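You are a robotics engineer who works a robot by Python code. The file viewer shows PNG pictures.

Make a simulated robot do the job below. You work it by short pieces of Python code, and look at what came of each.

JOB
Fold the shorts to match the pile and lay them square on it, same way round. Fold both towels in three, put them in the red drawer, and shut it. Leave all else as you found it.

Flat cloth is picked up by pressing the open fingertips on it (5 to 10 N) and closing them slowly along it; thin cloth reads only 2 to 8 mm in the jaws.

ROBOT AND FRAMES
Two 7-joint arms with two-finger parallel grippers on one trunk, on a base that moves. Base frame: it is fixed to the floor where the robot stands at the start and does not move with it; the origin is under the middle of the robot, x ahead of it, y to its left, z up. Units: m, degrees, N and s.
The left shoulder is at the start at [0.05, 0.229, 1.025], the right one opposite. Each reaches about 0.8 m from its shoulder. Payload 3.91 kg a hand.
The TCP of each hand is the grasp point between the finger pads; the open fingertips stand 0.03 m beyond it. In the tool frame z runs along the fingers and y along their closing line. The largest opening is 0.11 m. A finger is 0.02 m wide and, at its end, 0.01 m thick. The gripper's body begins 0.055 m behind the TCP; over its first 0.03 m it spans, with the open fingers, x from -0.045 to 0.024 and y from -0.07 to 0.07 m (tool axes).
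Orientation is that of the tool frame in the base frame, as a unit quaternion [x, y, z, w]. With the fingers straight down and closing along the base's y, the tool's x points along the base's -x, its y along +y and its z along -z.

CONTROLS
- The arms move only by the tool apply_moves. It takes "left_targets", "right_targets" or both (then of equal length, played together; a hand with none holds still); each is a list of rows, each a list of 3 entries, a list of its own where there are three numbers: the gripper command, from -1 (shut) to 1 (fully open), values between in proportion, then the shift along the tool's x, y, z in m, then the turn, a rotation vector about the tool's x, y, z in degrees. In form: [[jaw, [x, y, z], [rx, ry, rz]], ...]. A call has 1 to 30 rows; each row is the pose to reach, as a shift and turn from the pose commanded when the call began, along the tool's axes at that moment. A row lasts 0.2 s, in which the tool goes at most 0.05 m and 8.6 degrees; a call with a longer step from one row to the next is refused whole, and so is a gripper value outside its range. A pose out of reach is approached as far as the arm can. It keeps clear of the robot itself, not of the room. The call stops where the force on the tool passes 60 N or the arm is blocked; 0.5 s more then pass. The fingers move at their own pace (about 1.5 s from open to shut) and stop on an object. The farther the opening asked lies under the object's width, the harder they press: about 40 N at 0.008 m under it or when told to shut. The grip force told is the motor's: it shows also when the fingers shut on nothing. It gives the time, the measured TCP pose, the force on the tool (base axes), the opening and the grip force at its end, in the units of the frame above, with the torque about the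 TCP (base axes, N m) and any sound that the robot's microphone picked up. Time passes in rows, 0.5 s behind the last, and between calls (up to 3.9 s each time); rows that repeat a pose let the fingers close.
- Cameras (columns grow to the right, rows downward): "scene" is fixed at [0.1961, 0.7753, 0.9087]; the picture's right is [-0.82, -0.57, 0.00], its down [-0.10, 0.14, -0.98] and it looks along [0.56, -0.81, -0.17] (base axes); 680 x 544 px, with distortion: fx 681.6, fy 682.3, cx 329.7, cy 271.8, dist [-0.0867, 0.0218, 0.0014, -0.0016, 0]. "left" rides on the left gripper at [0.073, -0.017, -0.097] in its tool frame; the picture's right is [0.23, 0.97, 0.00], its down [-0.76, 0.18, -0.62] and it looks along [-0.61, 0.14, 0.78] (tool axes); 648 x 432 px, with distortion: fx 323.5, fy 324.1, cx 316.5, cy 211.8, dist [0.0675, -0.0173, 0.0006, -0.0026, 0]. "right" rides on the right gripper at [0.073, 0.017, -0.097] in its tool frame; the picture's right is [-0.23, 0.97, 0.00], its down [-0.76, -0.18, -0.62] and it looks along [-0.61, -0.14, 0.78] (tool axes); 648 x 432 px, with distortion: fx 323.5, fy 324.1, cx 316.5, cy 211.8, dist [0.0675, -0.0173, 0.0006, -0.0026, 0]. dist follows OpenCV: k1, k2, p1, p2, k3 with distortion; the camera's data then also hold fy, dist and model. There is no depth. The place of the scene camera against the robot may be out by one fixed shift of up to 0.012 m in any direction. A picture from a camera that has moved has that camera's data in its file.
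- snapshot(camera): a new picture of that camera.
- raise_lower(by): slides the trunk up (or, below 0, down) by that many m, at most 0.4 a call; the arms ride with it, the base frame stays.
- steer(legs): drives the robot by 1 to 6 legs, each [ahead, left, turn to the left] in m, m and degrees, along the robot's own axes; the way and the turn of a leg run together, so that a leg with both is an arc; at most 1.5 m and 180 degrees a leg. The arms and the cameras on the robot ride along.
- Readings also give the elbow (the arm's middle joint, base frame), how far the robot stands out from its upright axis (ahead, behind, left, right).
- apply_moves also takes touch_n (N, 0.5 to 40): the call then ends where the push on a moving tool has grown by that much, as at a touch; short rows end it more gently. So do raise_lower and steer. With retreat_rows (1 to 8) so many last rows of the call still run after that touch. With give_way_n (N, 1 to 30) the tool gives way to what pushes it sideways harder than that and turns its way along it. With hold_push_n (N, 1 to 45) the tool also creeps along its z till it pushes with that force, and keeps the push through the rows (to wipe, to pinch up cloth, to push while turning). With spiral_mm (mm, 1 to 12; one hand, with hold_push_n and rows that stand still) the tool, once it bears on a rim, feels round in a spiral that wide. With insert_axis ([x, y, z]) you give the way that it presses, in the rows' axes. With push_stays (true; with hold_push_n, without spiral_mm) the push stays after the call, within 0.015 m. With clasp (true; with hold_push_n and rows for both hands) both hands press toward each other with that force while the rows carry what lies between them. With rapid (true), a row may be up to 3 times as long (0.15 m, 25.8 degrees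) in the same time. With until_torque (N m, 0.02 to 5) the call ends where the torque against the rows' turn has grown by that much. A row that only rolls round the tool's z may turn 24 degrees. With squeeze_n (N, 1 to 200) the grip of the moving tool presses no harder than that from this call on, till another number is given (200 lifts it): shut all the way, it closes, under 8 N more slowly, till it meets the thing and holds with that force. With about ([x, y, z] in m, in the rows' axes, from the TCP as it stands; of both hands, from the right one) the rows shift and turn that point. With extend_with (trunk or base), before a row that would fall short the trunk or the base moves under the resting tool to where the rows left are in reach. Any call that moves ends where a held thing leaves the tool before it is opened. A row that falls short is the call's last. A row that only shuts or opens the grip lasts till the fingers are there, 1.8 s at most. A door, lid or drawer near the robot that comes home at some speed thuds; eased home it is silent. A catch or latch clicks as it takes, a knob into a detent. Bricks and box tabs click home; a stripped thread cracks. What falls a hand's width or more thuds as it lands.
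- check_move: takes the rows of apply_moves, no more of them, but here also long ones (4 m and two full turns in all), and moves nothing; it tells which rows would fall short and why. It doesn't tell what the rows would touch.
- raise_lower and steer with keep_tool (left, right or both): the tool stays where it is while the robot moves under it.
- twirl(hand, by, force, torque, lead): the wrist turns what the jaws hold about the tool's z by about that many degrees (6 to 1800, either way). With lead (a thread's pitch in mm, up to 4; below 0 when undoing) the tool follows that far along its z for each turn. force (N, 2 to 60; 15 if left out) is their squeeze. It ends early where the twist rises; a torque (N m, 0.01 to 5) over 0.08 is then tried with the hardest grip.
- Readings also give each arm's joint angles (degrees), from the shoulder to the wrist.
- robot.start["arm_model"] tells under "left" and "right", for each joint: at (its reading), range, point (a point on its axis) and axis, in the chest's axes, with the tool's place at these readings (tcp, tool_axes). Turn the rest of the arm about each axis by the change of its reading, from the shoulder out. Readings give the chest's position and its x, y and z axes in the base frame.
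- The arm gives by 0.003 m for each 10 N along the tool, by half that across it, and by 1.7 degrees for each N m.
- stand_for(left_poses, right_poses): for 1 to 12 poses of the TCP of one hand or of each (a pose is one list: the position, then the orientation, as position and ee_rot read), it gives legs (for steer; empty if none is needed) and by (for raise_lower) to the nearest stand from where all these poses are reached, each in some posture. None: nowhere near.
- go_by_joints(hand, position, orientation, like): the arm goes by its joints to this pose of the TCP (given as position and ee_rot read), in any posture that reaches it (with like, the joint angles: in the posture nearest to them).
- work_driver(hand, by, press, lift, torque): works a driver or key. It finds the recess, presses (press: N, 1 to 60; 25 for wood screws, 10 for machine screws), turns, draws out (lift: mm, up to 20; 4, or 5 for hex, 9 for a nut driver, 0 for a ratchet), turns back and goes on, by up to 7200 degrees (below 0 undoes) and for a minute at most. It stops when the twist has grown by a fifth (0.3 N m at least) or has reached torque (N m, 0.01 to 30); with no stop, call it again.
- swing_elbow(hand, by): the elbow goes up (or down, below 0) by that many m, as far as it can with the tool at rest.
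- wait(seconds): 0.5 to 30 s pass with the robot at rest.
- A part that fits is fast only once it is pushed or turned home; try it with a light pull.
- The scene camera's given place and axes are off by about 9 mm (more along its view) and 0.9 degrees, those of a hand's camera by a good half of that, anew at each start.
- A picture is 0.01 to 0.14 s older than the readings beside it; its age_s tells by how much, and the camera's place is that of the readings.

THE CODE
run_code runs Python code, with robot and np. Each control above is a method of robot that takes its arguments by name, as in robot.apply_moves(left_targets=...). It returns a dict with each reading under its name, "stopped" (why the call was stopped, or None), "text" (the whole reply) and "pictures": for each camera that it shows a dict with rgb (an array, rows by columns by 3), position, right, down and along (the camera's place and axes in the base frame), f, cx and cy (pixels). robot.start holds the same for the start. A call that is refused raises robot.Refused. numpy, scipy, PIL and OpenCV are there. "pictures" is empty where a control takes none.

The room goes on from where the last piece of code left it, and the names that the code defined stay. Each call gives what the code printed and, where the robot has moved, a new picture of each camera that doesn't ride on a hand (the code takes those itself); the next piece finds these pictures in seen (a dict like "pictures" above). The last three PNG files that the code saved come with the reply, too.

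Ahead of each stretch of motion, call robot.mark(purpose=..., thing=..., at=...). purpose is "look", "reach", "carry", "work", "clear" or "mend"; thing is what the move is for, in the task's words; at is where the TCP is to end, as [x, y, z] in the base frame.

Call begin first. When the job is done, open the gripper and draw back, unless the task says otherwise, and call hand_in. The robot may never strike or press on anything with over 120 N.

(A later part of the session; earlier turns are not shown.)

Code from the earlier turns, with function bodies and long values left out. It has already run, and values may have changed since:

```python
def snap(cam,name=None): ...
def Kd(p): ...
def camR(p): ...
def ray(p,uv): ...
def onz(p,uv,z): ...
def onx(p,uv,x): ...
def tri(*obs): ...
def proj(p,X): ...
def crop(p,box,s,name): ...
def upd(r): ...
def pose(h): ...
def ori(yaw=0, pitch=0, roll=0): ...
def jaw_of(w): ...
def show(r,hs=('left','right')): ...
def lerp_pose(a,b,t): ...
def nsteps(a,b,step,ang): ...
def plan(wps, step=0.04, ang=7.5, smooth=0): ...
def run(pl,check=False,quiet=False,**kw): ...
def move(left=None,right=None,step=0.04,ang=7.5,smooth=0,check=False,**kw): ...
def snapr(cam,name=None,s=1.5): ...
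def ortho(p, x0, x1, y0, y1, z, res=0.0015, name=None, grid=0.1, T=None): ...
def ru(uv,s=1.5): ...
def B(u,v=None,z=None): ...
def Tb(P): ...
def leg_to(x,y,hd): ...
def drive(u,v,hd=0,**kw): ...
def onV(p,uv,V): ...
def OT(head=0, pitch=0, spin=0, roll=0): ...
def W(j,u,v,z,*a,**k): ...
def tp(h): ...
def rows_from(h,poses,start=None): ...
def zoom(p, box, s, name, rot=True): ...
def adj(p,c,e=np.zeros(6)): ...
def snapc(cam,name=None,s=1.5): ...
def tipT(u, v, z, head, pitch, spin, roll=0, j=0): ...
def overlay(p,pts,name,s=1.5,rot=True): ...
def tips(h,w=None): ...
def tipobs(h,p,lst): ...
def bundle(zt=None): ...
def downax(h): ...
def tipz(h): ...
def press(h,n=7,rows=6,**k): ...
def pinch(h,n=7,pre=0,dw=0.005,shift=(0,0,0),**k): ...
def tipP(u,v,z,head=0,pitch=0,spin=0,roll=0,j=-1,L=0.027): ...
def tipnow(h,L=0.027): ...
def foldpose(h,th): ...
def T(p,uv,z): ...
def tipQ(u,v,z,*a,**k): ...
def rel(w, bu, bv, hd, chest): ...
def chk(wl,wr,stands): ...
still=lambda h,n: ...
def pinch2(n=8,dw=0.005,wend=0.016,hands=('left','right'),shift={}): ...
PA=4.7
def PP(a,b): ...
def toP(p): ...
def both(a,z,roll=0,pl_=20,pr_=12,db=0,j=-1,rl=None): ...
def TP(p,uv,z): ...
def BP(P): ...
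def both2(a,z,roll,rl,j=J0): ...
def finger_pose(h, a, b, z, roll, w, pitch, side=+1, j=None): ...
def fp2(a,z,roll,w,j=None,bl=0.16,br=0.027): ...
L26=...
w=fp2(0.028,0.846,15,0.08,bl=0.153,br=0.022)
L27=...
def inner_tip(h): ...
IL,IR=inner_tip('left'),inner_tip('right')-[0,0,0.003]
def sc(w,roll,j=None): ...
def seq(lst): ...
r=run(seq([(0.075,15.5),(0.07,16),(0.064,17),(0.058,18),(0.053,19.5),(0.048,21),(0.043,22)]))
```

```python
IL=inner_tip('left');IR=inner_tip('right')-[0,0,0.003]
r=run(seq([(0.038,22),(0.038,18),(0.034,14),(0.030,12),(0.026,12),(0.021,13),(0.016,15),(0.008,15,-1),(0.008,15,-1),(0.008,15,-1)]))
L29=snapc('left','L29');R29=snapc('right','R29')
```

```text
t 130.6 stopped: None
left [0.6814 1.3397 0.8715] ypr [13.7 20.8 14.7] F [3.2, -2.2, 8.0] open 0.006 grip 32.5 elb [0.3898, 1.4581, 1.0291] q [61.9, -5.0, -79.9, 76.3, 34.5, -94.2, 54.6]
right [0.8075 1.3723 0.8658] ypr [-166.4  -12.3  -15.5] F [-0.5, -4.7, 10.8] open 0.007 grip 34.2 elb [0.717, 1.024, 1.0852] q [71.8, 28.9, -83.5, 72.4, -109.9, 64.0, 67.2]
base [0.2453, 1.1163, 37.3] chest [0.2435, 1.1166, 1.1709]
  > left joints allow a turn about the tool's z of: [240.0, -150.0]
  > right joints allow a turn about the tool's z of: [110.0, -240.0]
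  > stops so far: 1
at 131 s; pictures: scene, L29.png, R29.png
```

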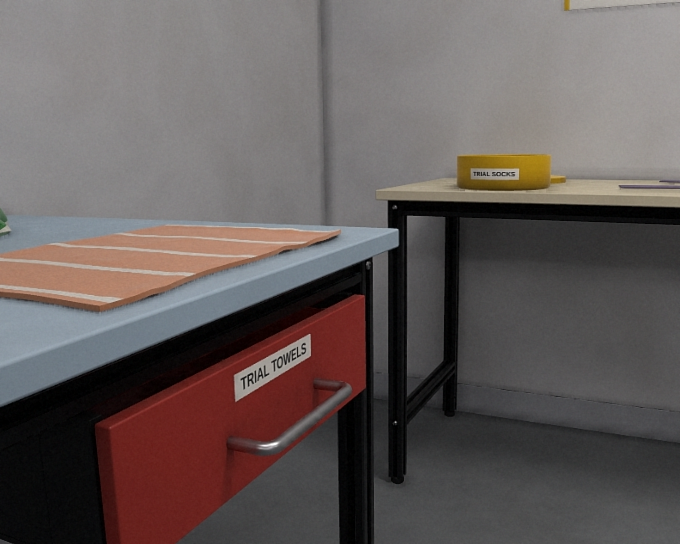

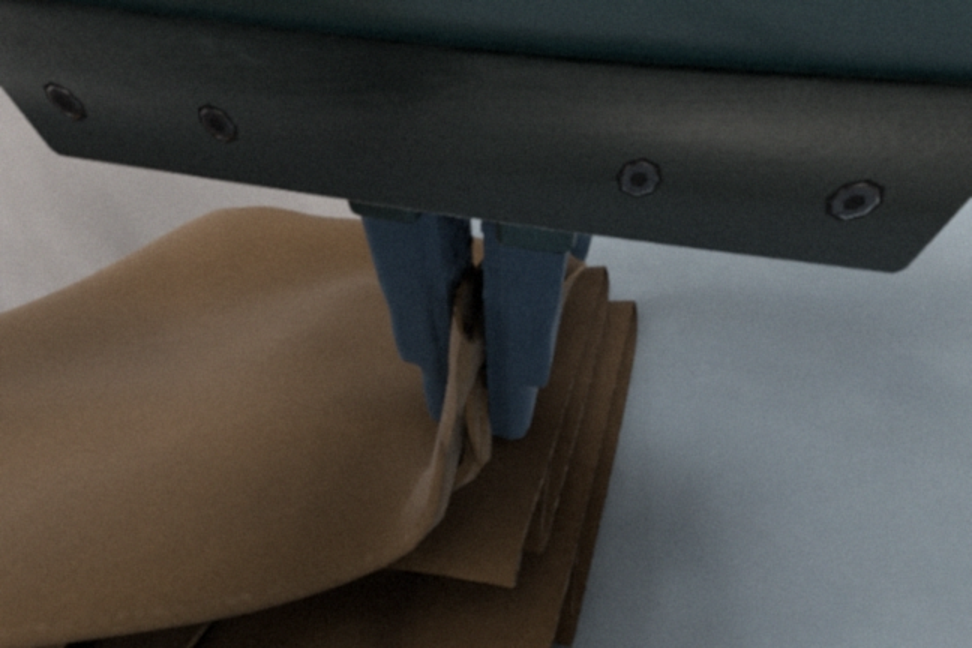

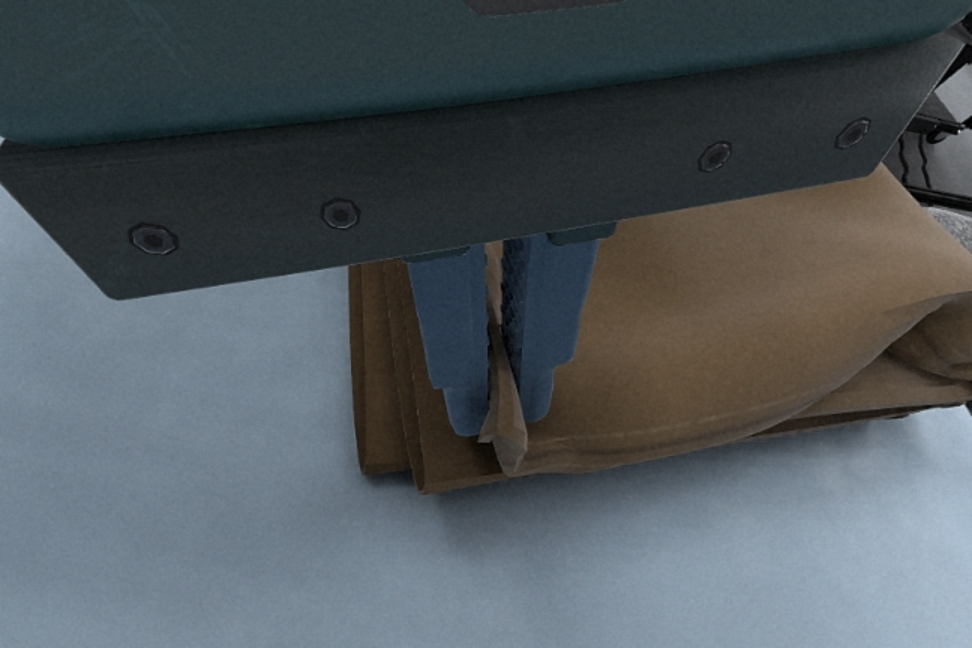

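```python
print(toP(tipnow('left',0.03)),toP(tipnow('right',0.03)))
def both(a,z,roll=0,pl_=20,pr_=12,db=0,j=-1,rl=None,dzl=0.006):
    return tipQ(*PP(a,0.153+db),z+dzl,PA,pl_,0,roll if rl is None else rl,j=j),tipQ(*PP(a,0.024+db),z,PA,pr_,-180,roll,j=j)
def mv2(ws,step,smooth=0,ang=7.5,**k):
    wl=[w[0] for w in ws];wr=[w[1] for w in ws]
    r=move(left=wl,right=wr,step=step,ang=ang,smooth=smooth,check=True)
    if 'every row' in r['text']: return move(left=wl,right=wr,step=step,ang=ang,smooth=smooth,**k)
    raise Exception('out of reach')
robot.mark(purpose='mend',thing='shorts: lay them again, square on the pile',at=list(both(0.07,1.28,10)[1][1]))
r=mv2([both(0.045,0.865,15),both(0.10,0.95,15)],[0.012,0.022])
L30=snapc('left','L30');R30=snapc('right','R30')
```

```text
[0.0244 0.1467 0.8444] [0.026  0.0207 0.8376]
8 rows: every row is in reach
t 132.6 stopped: None
left [0.6571 1.4148 0.9783] ypr [14.4 19.1 14.8] F [0.3, 0.0, -0.7] open 0.0057 grip 30.9 elb [0.3731, 1.519, 1.075] q [70.8, 5.6, -70.2, 87.9, 44.4, -105.5, 48.6]
right [0.787  1.4457 0.9721] ypr [-165.8  -11.9  -14.6] F [0.0, -0.3, 0.2] open 0.0062 grip 31.5 elb [0.7039, 1.095, 1.1359] q [82.8, 16.3, -80.2, 62.4, -105.1, 75.7, 67.5]
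base [0.2453, 1.1164, 37.3] chest [0.2449, 1.1177, 1.1709]
  > left joints allow a turn about the tool's z of: [230.0, -140.0]
  > right joints allow a turn about the tool's z of: [110.0, -240.0]
  > stops so far: 1
at 133 s; pictures: scene, L30.png, R30.png
```

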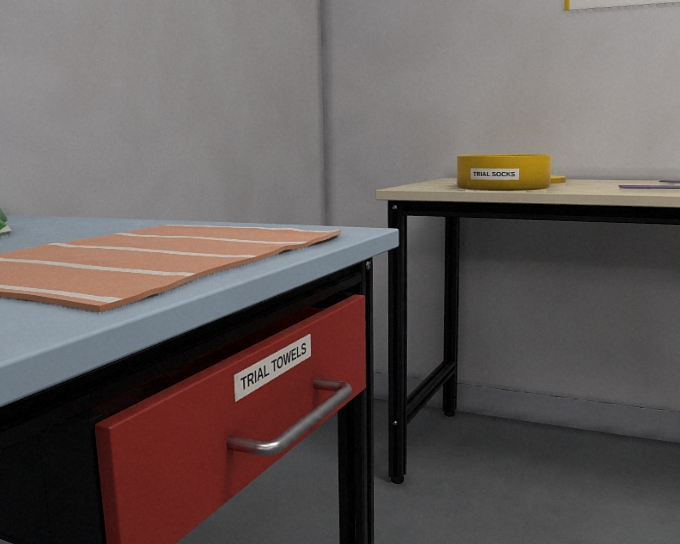

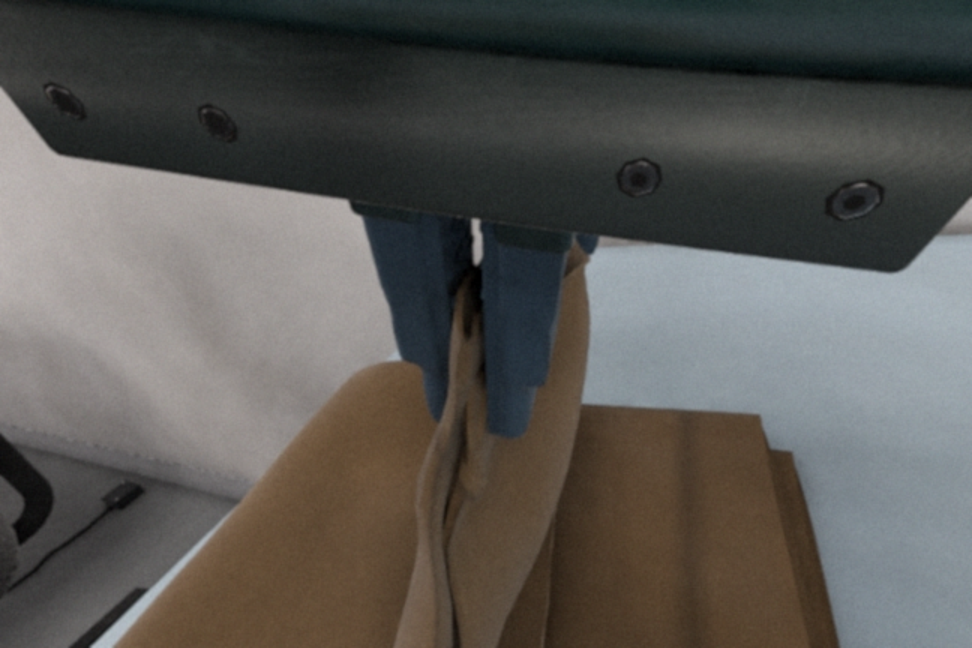

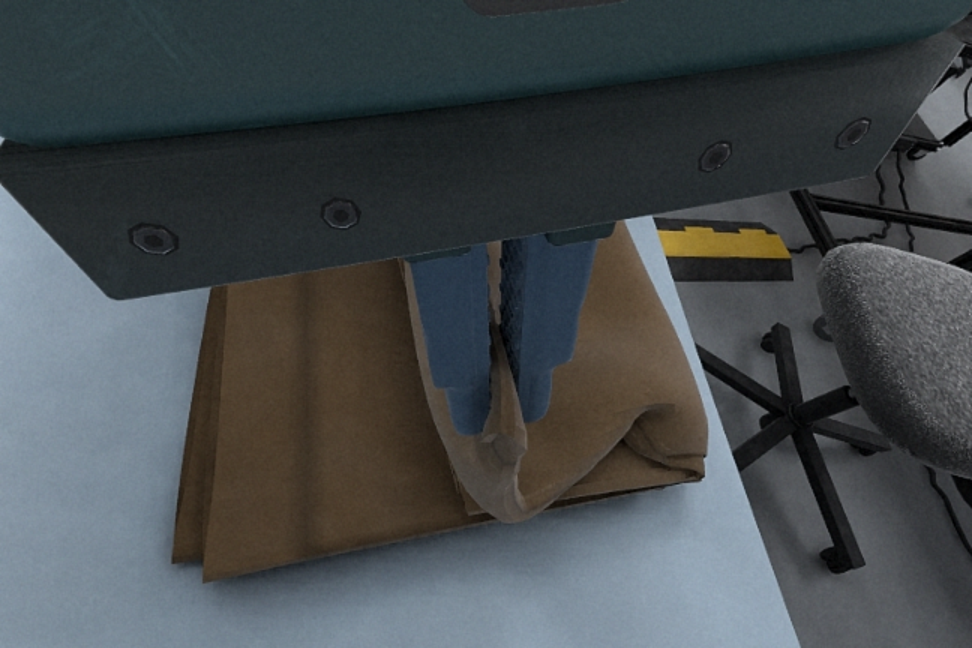

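```python
r=mv2([both(0.15,1.07,15,pr_=14),both(0.11,1.15,10,pr_=15),both(0.06,1.19,5,pr_=15)],0.025,smooth=1)
r=upd(robot.raise_lower(by=0.08));show(r)
L31=snapc('left','L31');R31=snapc('right','R31')
print(toP(tipnow('left',0.03)),toP(tipnow('right',0.03)))
```

```text
13 rows: every row is in reach
t 135.9 stopped: None
left [0.665  1.3762 1.2228] ypr [14.  20.2  5.4] F [-0.2, 0.3, -1.7] open 0.0057 grip 31.2 elb [0.3789, 1.5, 1.2819] q [110.2, 2.2, -72.9, 72.6, 85.2, -103.4, 47.7]
right [0.7936 1.4104 1.2185] ypr [-165.9  -14.7   -4.9] F [0.2, -0.3, -0.5] open 0.0062 grip 31.2 elb [0.6709, 1.1219, 1.275] q [109.1, 8.6, -76.4, 45.4, -98.4, 103.3, 58.8]
base [0.2453, 1.1164, 37.4] chest [0.2447, 1.1183, 1.1692]
  > left joints allow a turn about the tool's z of: [180.0, -90.0]
  > right joints allow a turn about the tool's z of: [110.0, -230.0]
  > stops so far: 1
t 138.8 stopped: the arm was blocked (the scanner: something stands in the trunk's way); the commanded pose is now the measured one
left [0.6652 1.3762 1.295 ] ypr [14.  20.2  5.4] F [-0.1, 0.1, -1.9] open 0.0057 grip 31.1 elb [0.3782, 1.5009, 1.3549] q [110.4, 2.4, -73.4, 72.5, 85.6, -103.1, 47.6]
right [0.7937 1.41   1.2895] ypr [-165.9  -14.6   -5.1] F [0.1, -0.1, -1.0] open 0.0062 grip 31.2 elb [0.672, 1.1211, 1.3469] q [109.1, 8.8, -76.8, 45.7, -98.0, 103.1, 59.0]
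base [0.2453, 1.1164, 37.4] chest [0.245, 1.1177, 1.2417]
  > stops so far: 2
  > stopped: the arm was blocked (the scanner: something stands in the trunk's way); the commanded pose is now the measured one
[0.059  0.1537 1.267 ] [0.0605 0.0236 1.2606]
at 140 s; pictures: scene, L31.png, R31.png
```

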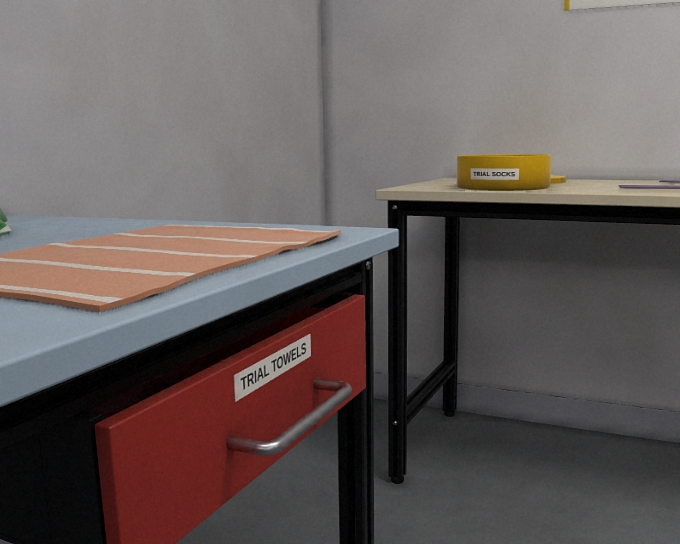

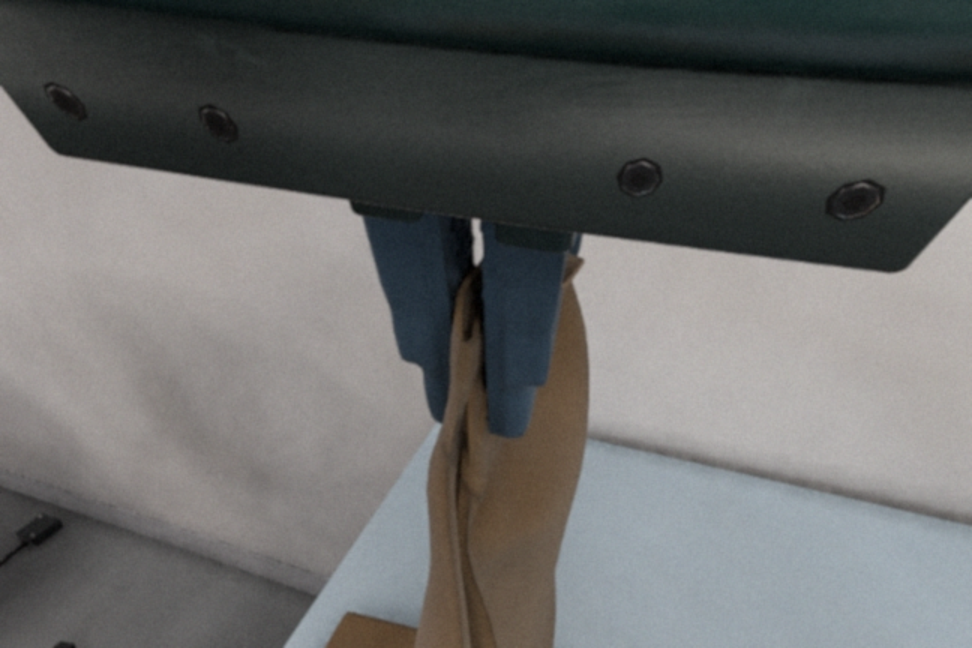

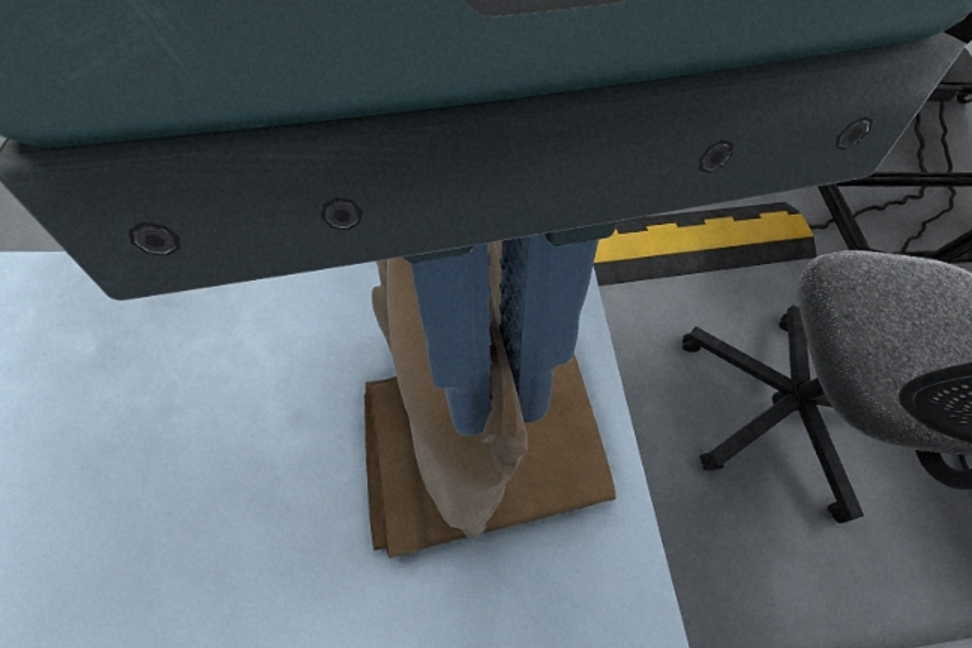

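```python
ortho(R31,-0.36,0.08,-0.15,0.35,0.83,0.0006,'oR',0.05,T=BP);zoom(R31,(330,240,630,600),4,'c1')
```

```text
at 140 s; pictures: oR.png, c1.png
```

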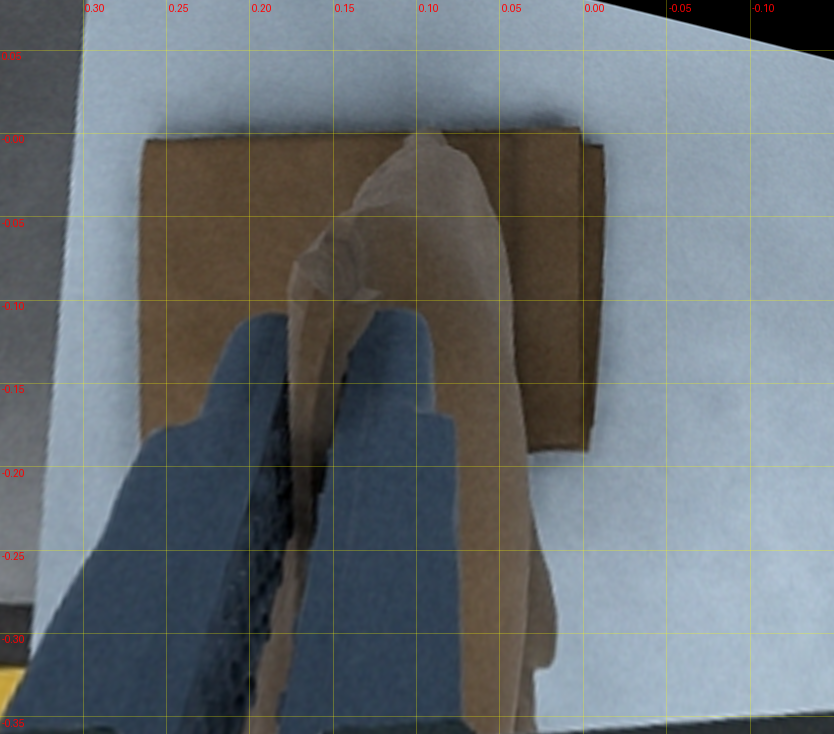

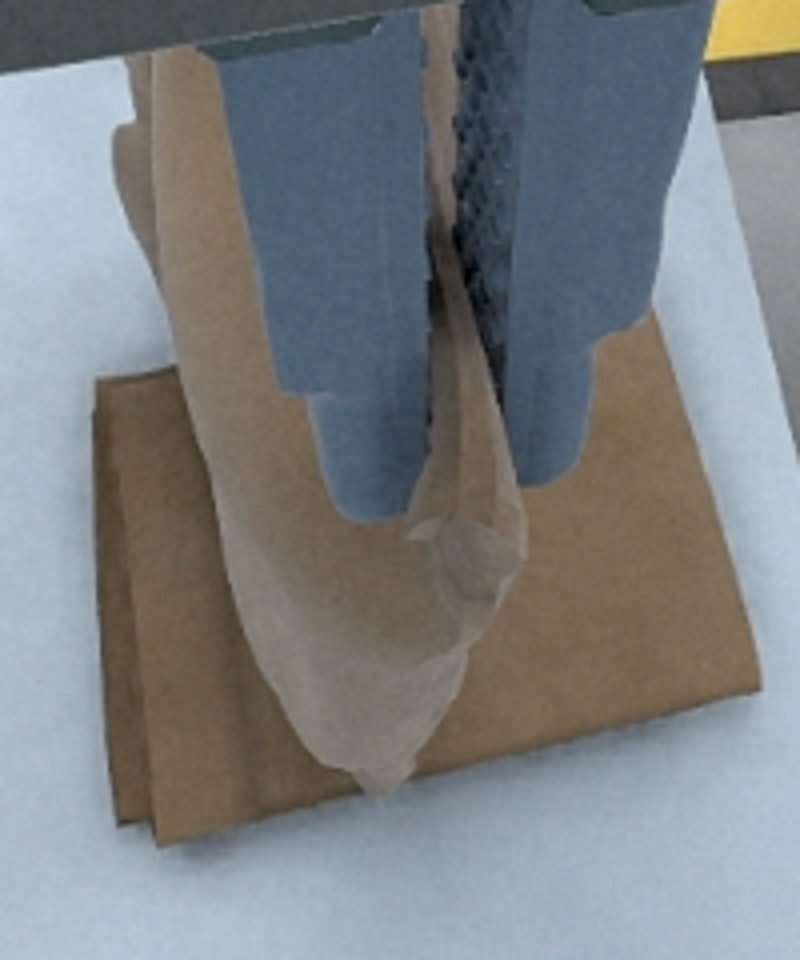

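```python
r=mv2([both(0.025,1.272,3,pr_=15),both(0.055,1.24,6,pr_=15),both(0.115,1.18,11,pr_=15),both(0.175,1.125,17,pr_=16)],0.016,smooth=1)
L32=snapc('left','L32');R32=snapc('right','R32')
ortho(R32,-0.36,0.08,-0.15,0.35,0.834,0.0006,'oR',0.05,T=BP);
```

```text
17 rows: every row is in reach
t 144.2 stopped: None
left [0.6401 1.4833 1.1572] ypr [13.8 19.9 16.8] F [0.3, 0.0, -0.9] open 0.0057 grip 31.1 elb [0.338, 1.5687, 1.2871] q [98.1, 17.2, -85.2, 88.8, 71.6, -96.8, 48.6]
right [0.7671 1.5151 1.1528] ypr [-165.8  -16.1  -16.7] F [0.3, -0.6, -0.2] open 0.0062 grip 31.2 elb [0.663, 1.1621, 1.2701] q [94.3, 1.8, -78.2, 45.0, -102.9, 79.6, 63.9]
base [0.2453, 1.1163, 37.3] chest [0.2447, 1.118, 1.2427]
  > left joints allow a turn about the tool's z of: [180.0, -130.0]
  > right joints allow a turn about the tool's z of: [110.0, -230.0]
  > stops so far: 2
at 145 s; pictures: scene, L32.png, R32.png, oR.png
```

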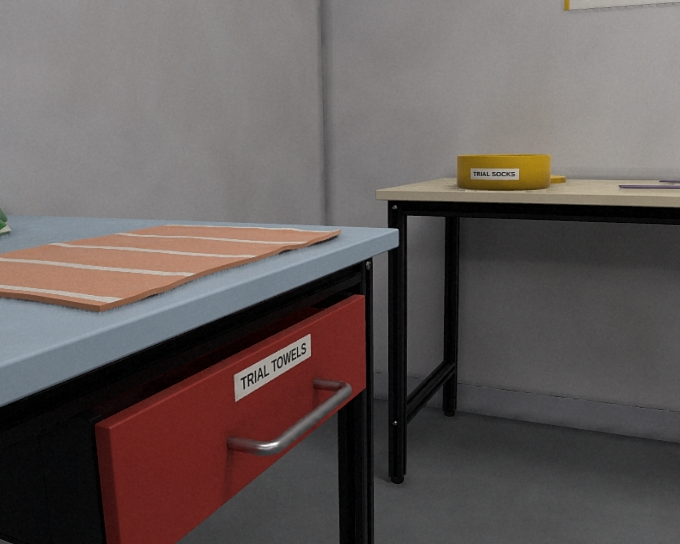

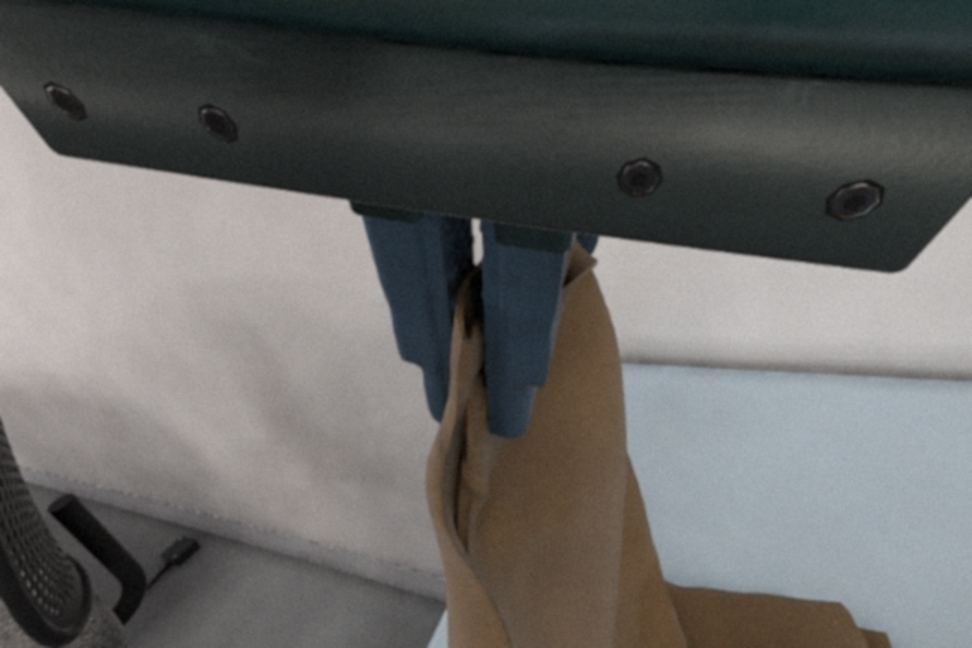

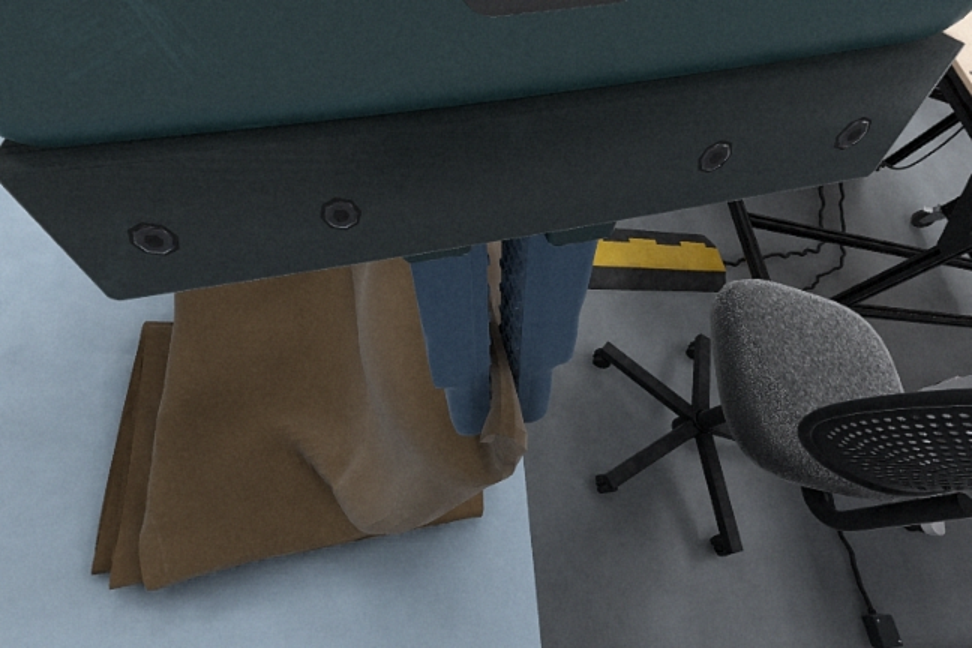

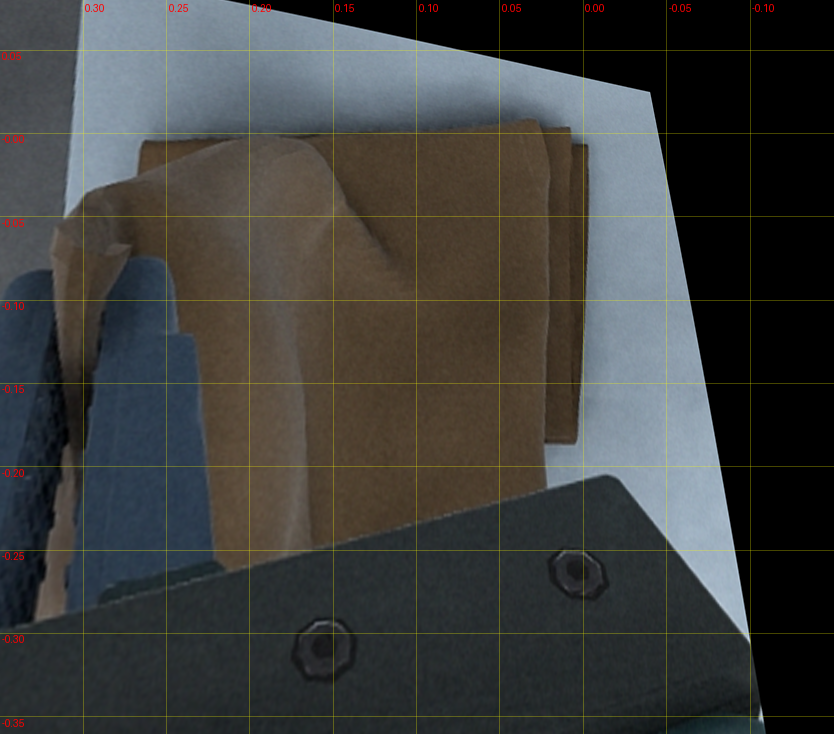

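```python
r=mv2([both(0.232,1.14,21,pr_=17,db=0.018)],0.012)
L33=snapc('left','L33');R33=snapc('right','R33')
ortho(R33,-0.36,0.08,-0.15,0.35,0.834,0.0006,'oR',0.05,T=BP);
```

```text
5 rows: every row is in reach
t 146.8 stopped: None
left [0.6084 1.5318 1.1724] ypr [14.3 20.1 20.7] F [0.6, -0.2, -1.4] open 0.0057 grip 30.5 elb [0.3029, 1.5922, 1.2971] q [100.6, 24.8, -86.3, 93.2, 71.3, -98.5, 45.8]
right [0.7356 1.5634 1.1675] ypr [-166.1  -17.2  -21.2] F [-0.2, -1.0, 0.0] open 0.0062 grip 31.1 elb [0.6269, 1.199, 1.278] q [95.9, -7.7, -77.1, 34.1, -102.7, 75.2, 62.3]
base [0.2453, 1.1164, 37.3] chest [0.2447, 1.118, 1.2425]
  > left joints allow a turn about the tool's z of: [180.0, -130.0]
  > right joints allow a turn about the tool's z of: [110.0, -230.0]
  > stops so far: 2
at 147 s; pictures: scene, L33.png, R33.png, oR.png
```

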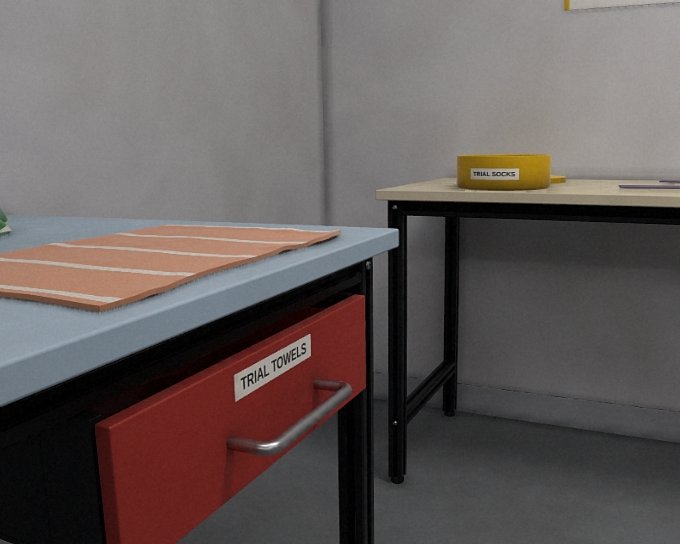

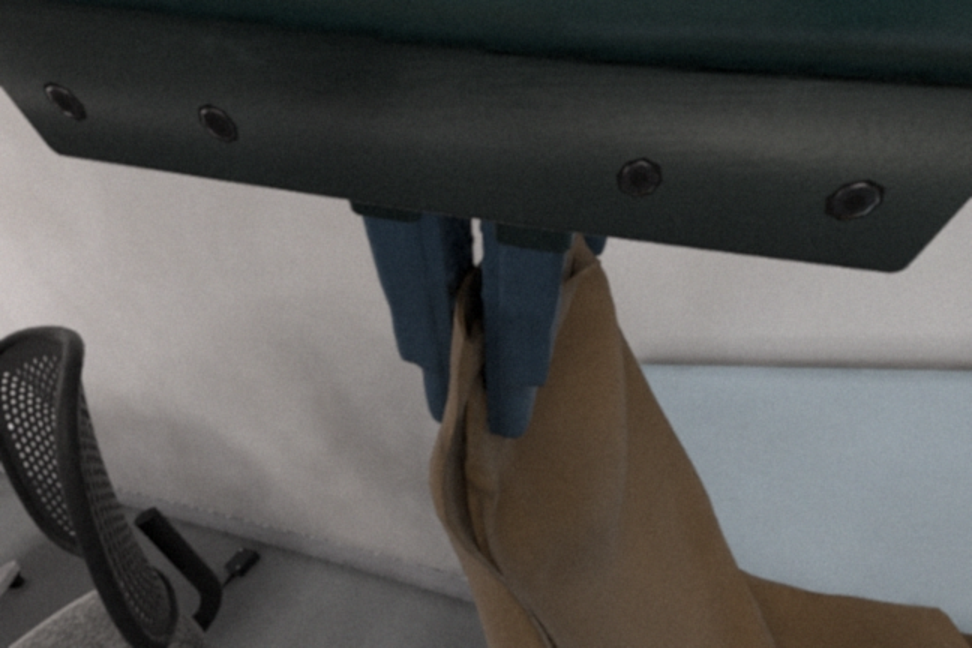

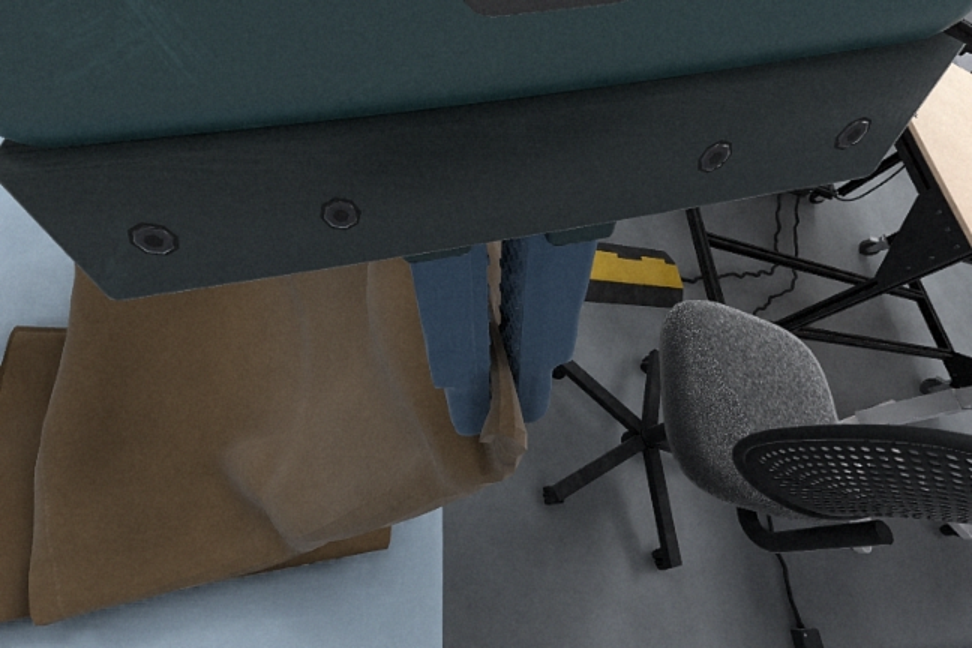

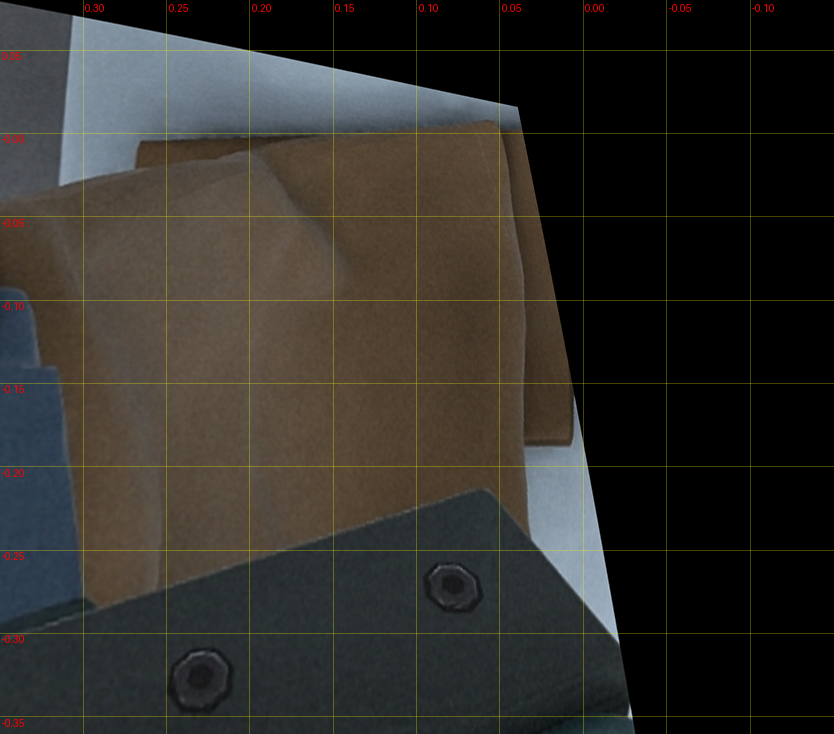

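```python
r=mv2([both(0.246,1.14,25,pr_=17,db=0.02),both(0.265,1.05,36,pr_=16,rl=30,db=0.008),both(0.237,1.01,34,pr_=15,rl=30,db=0.003),both(0.15,0.925,28,pr_=13,rl=25)],[0.008,0.018,0.018,0.018])
L34=snapc('left','L34');R34=snapc('right','R34')
ortho(R34,-0.36,0.08,-0.15,0.35,0.838,0.0006,'oR',0.05,T=BP);
```

```text
18 rows: every row is in reach
t 151.7 stopped: None
left [0.648  1.456  0.9566] ypr [13.9 19.9 25.2] F [0.4, 0.1, -0.6] open 0.0057 grip 30.6 elb [0.373, 1.5351, 1.187] q [81.3, 8.0, -100.7, 83.6, 52.5, -88.3, 62.1]
right [0.7755 1.4862 0.9502] ypr [-166.   -12.8  -28. ] F [0.2, -0.5, 1.0] open 0.0062 grip 31.5 elb [0.6889, 1.1008, 1.147] q [72.2, 13.8, -80.3, 56.7, -106.3, 54.3, 62.0]
base [0.2453, 1.1164, 37.4] chest [0.2446, 1.1179, 1.2373]
  > left joints allow a turn about the tool's z of: [240.0, -160.0]
  > right joints allow a turn about the tool's z of: [110.0, -230.0]
  > stops so far: 2
at 152 s; pictures: scene, L34.png, R34.png, oR.png
```

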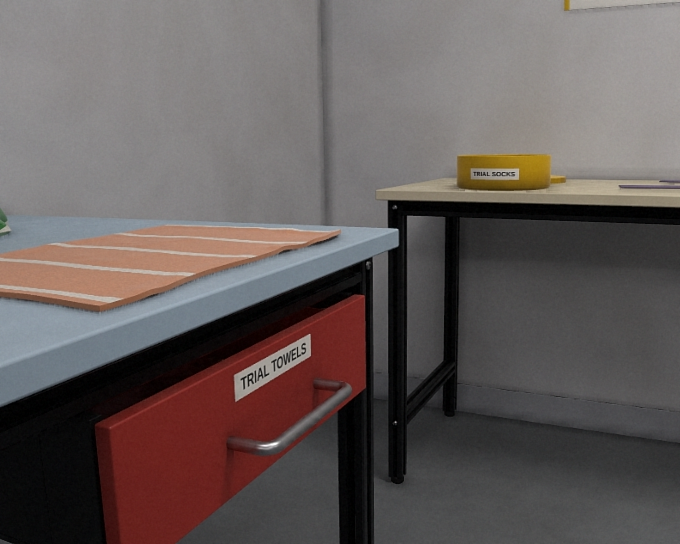

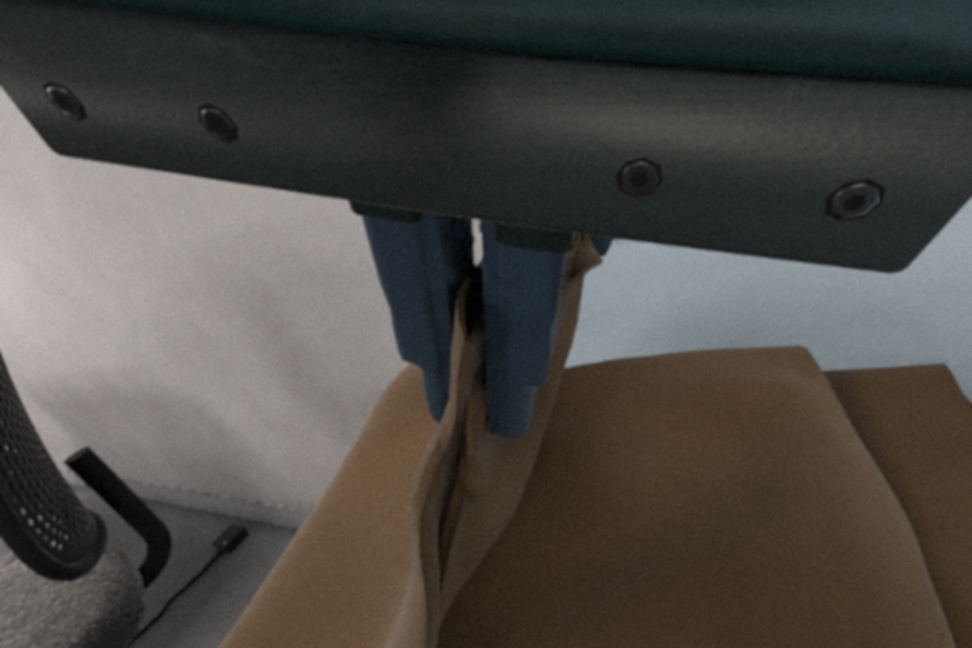

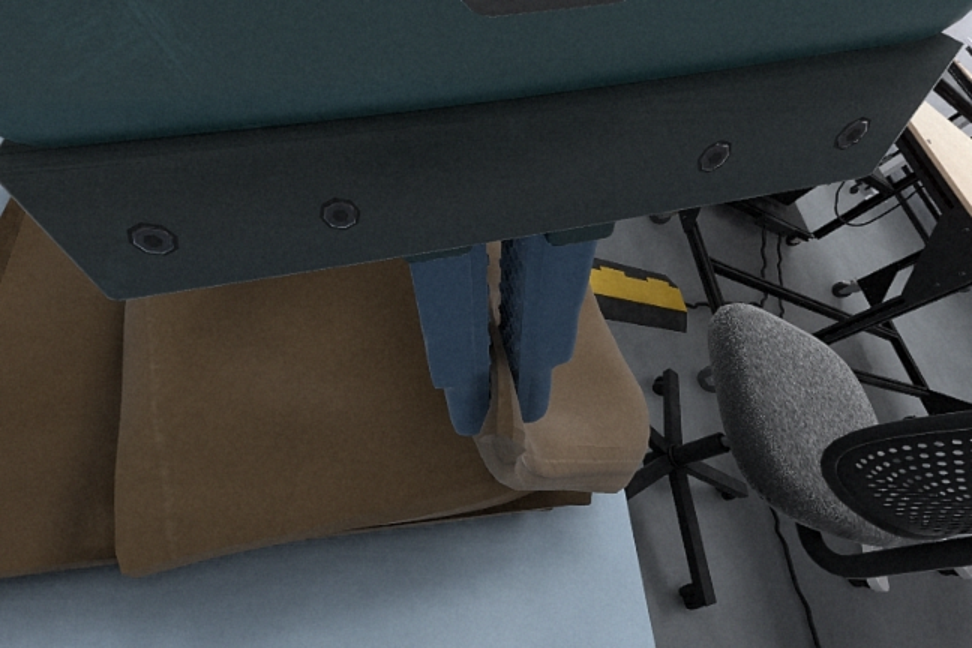

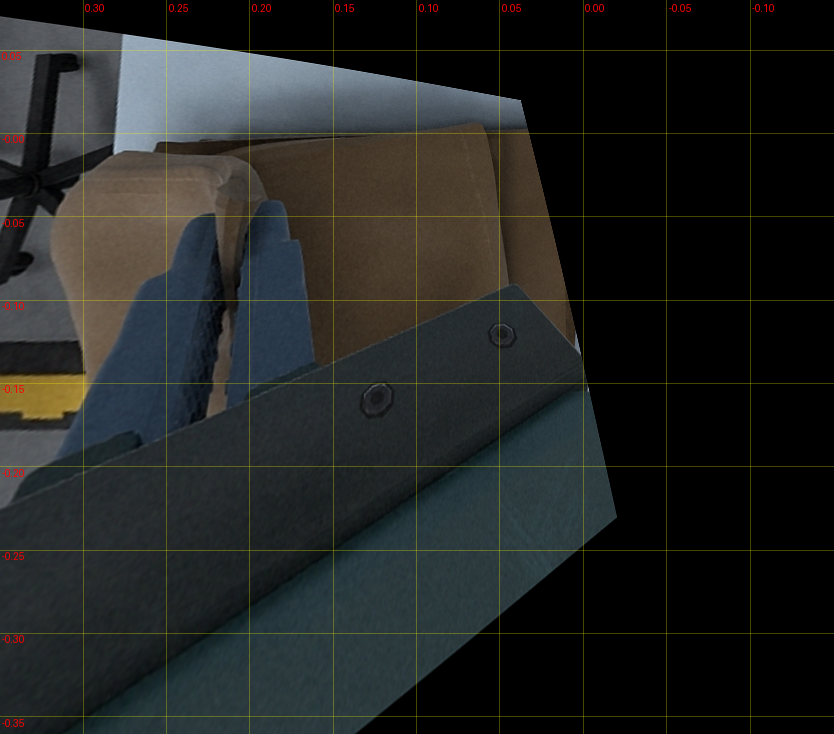

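```python
r=mv2([both(0.085,0.866,16,pr_=12),both(0.066,0.847,10,pr_=12)],0.014)
L35=snapc('left','L35');R35=snapc('right','R35')
IL=inner_tip('left');IR=inner_tip('right');print(IL,IR)
robot.mark(purpose='clear',thing='shorts',at=list(both(0.06,0.97,0)[1][1]))
r=run(seq([(0.015,9),(0.03,7),(0.045,5),(0.06,3),(0.07,2)]))
L36=snapc('left','L36');R36=snapc('right','R36')
```

```text
8 rows: every row is in reach
t 153.9 stopped: None
left [0.6648 1.3814 0.8817] ypr [13.8 20.3 10.4] F [0.5, 1.5, 1.2] open 0.0057 grip 31.2 elb [0.3789, 1.5079, 1.136] q [71.7, 3.4, -100.1, 78.1, 50.5, -74.1, 62.7]
right [0.7942 1.4125 0.8775] ypr [-166.2  -12.4  -10.3] F [-1.3, 0.6, 1.5] open 0.0062 grip 31.3 elb [0.6899, 1.088, 1.134] q [70.0, 15.9, -87.8, 56.4, -112.0, 62.2, 67.1]
base [0.2453, 1.1164, 37.4] chest [0.2443, 1.1177, 1.2371]
  > left joints allow a turn about the tool's z of: [250.0, -150.0]
  > right joints allow a turn about the tool's z of: [110.0, -240.0]
  > stops so far: 2
[0.0695 0.1531 0.8545] [0.0686 0.0238 0.8492]
t 155.5 stopped: None
left [0.6716 1.3545 0.881 ] ypr [14. 20.  2.] F [0.0, 0.6, -0.1] open 0.0699 grip 0.2 elb [0.3749, 1.508, 1.127] q [69.7, 3.9, -97.0, 78.6, 52.7, -69.0, 60.0]
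right [0.8012 1.3861 0.8769] ypr [-166.   -11.9   -1.7] F [0.3, 0.0, 0.2] open 0.0702 grip 0.0 elb [0.6921, 1.0898, 1.1409] q [71.6, 15.8, -90.4, 56.1, -112.7, 69.5, 68.4]
base [0.2453, 1.1164, 37.4] chest [0.2446, 1.1179, 1.237]
  > left joints allow a turn about the tool's z of: [240.0, -150.0]
  > right joints allow a turn about the tool's z of: [110.0, -240.0]
  > stops so far: 2
at 156 s; pictures: scene, R35.png, L36.png, R36.png
```

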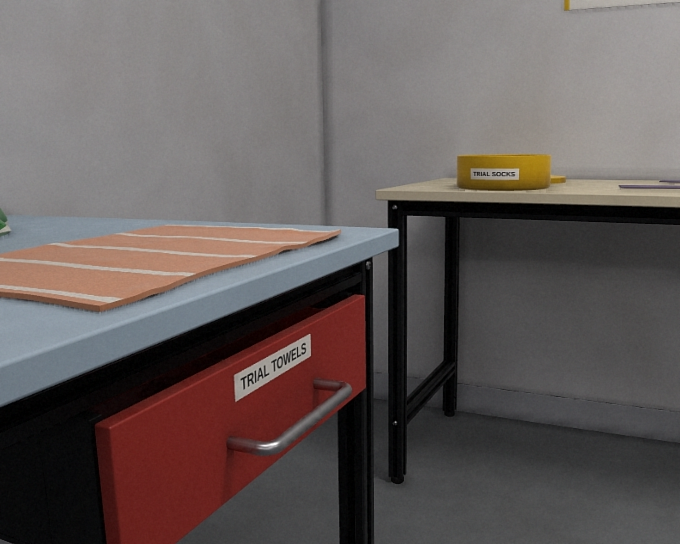

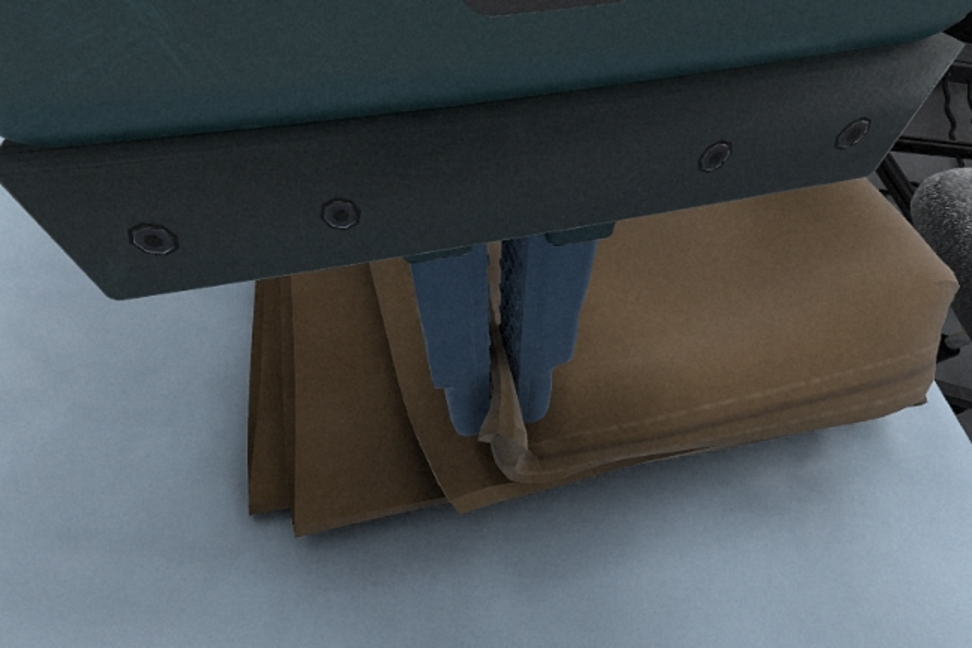

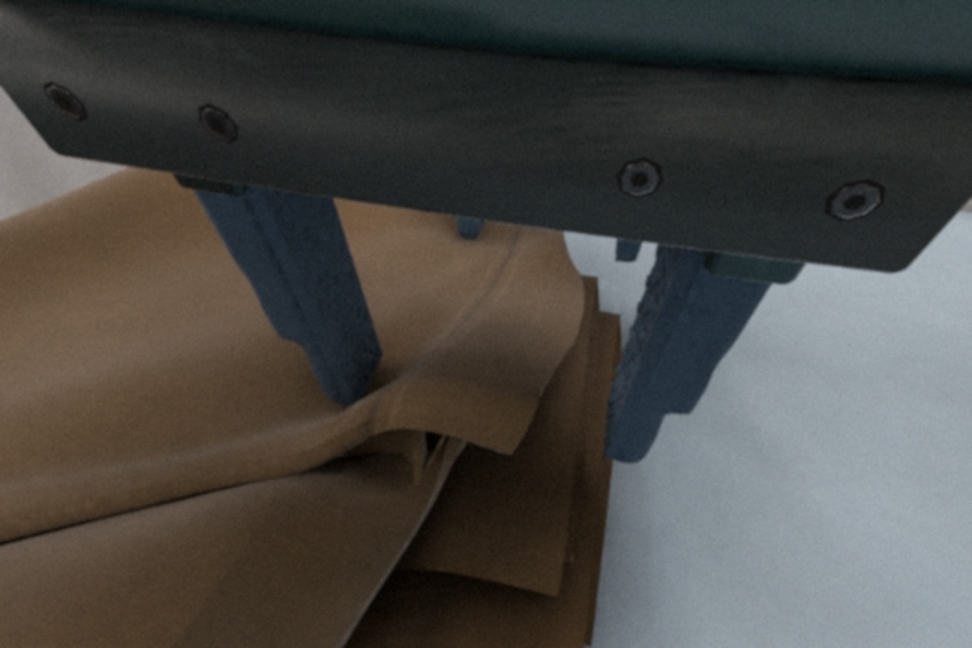

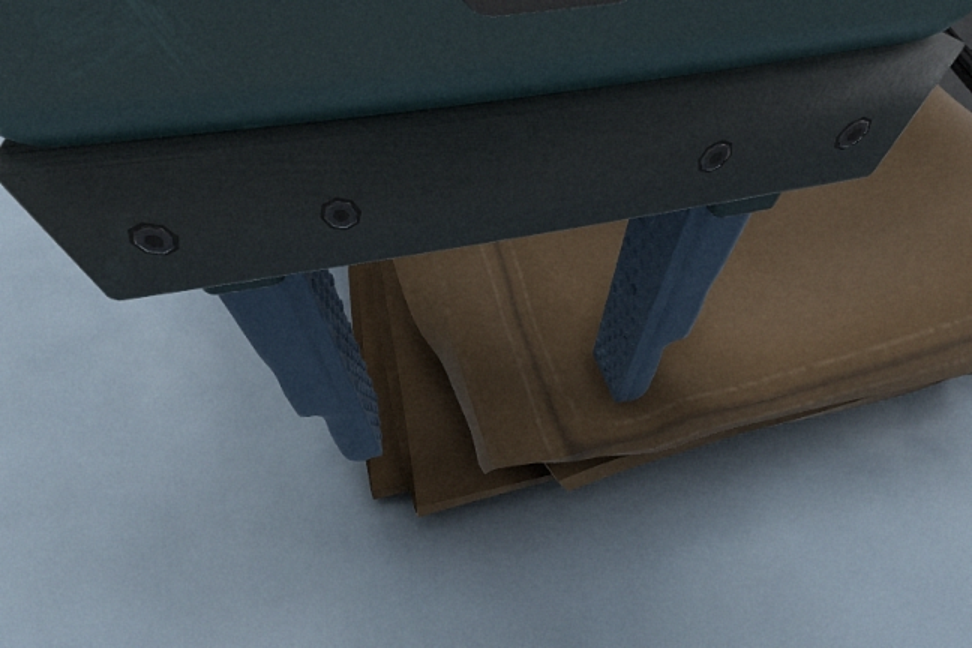

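```python
def onb(p,uv,b):
    o,v=ray(p,ru(uv));o2=toP(Tb(o));e=toP(Tb(o+v))-o2;return o2+e*(b-o2[1])/e[1]
print('spine corner',toP(Tb(tri((L36,ru((562,232))),(R36,ru((486,472))))[0])))
for b in(0.17,0.18,0.19): print('near corner',onb(L36,(513,453),b),'lower',onb(L36,(417,483),b-0.008))
for b in(0.0,0.02,0.04): print('loop',onb(R35,(957,285),b),onb(R35,(935,375),b))
print('pile corner',TP(L36,(558,596),0.826),TP(R36,(418,515),0.826))
```

```text
spine corner [0.0272 0.0023 0.8524]
near corner [0.0225 0.17   0.8514] lower [0.0532 0.162  0.8227]
near corner [0.021  0.18   0.8615] lower [0.0488 0.172  0.8349]
near corner [0.0196 0.19   0.8717] lower [0.0444 0.182  0.8472]
loop [0.1008 0.     0.9462] [0.1573 0.     0.9022]
loop [0.1715 0.02   0.909 ] [0.28   0.02   0.8242]
loop [0.2421 0.04   0.8717] [0.4028 0.04   0.7463]
pile corner [0.0063 0.1885 0.826 ] [ 0.0052 -0.0012  0.826 ]
at 156 s; pictures: none, as the robot has not moved
```

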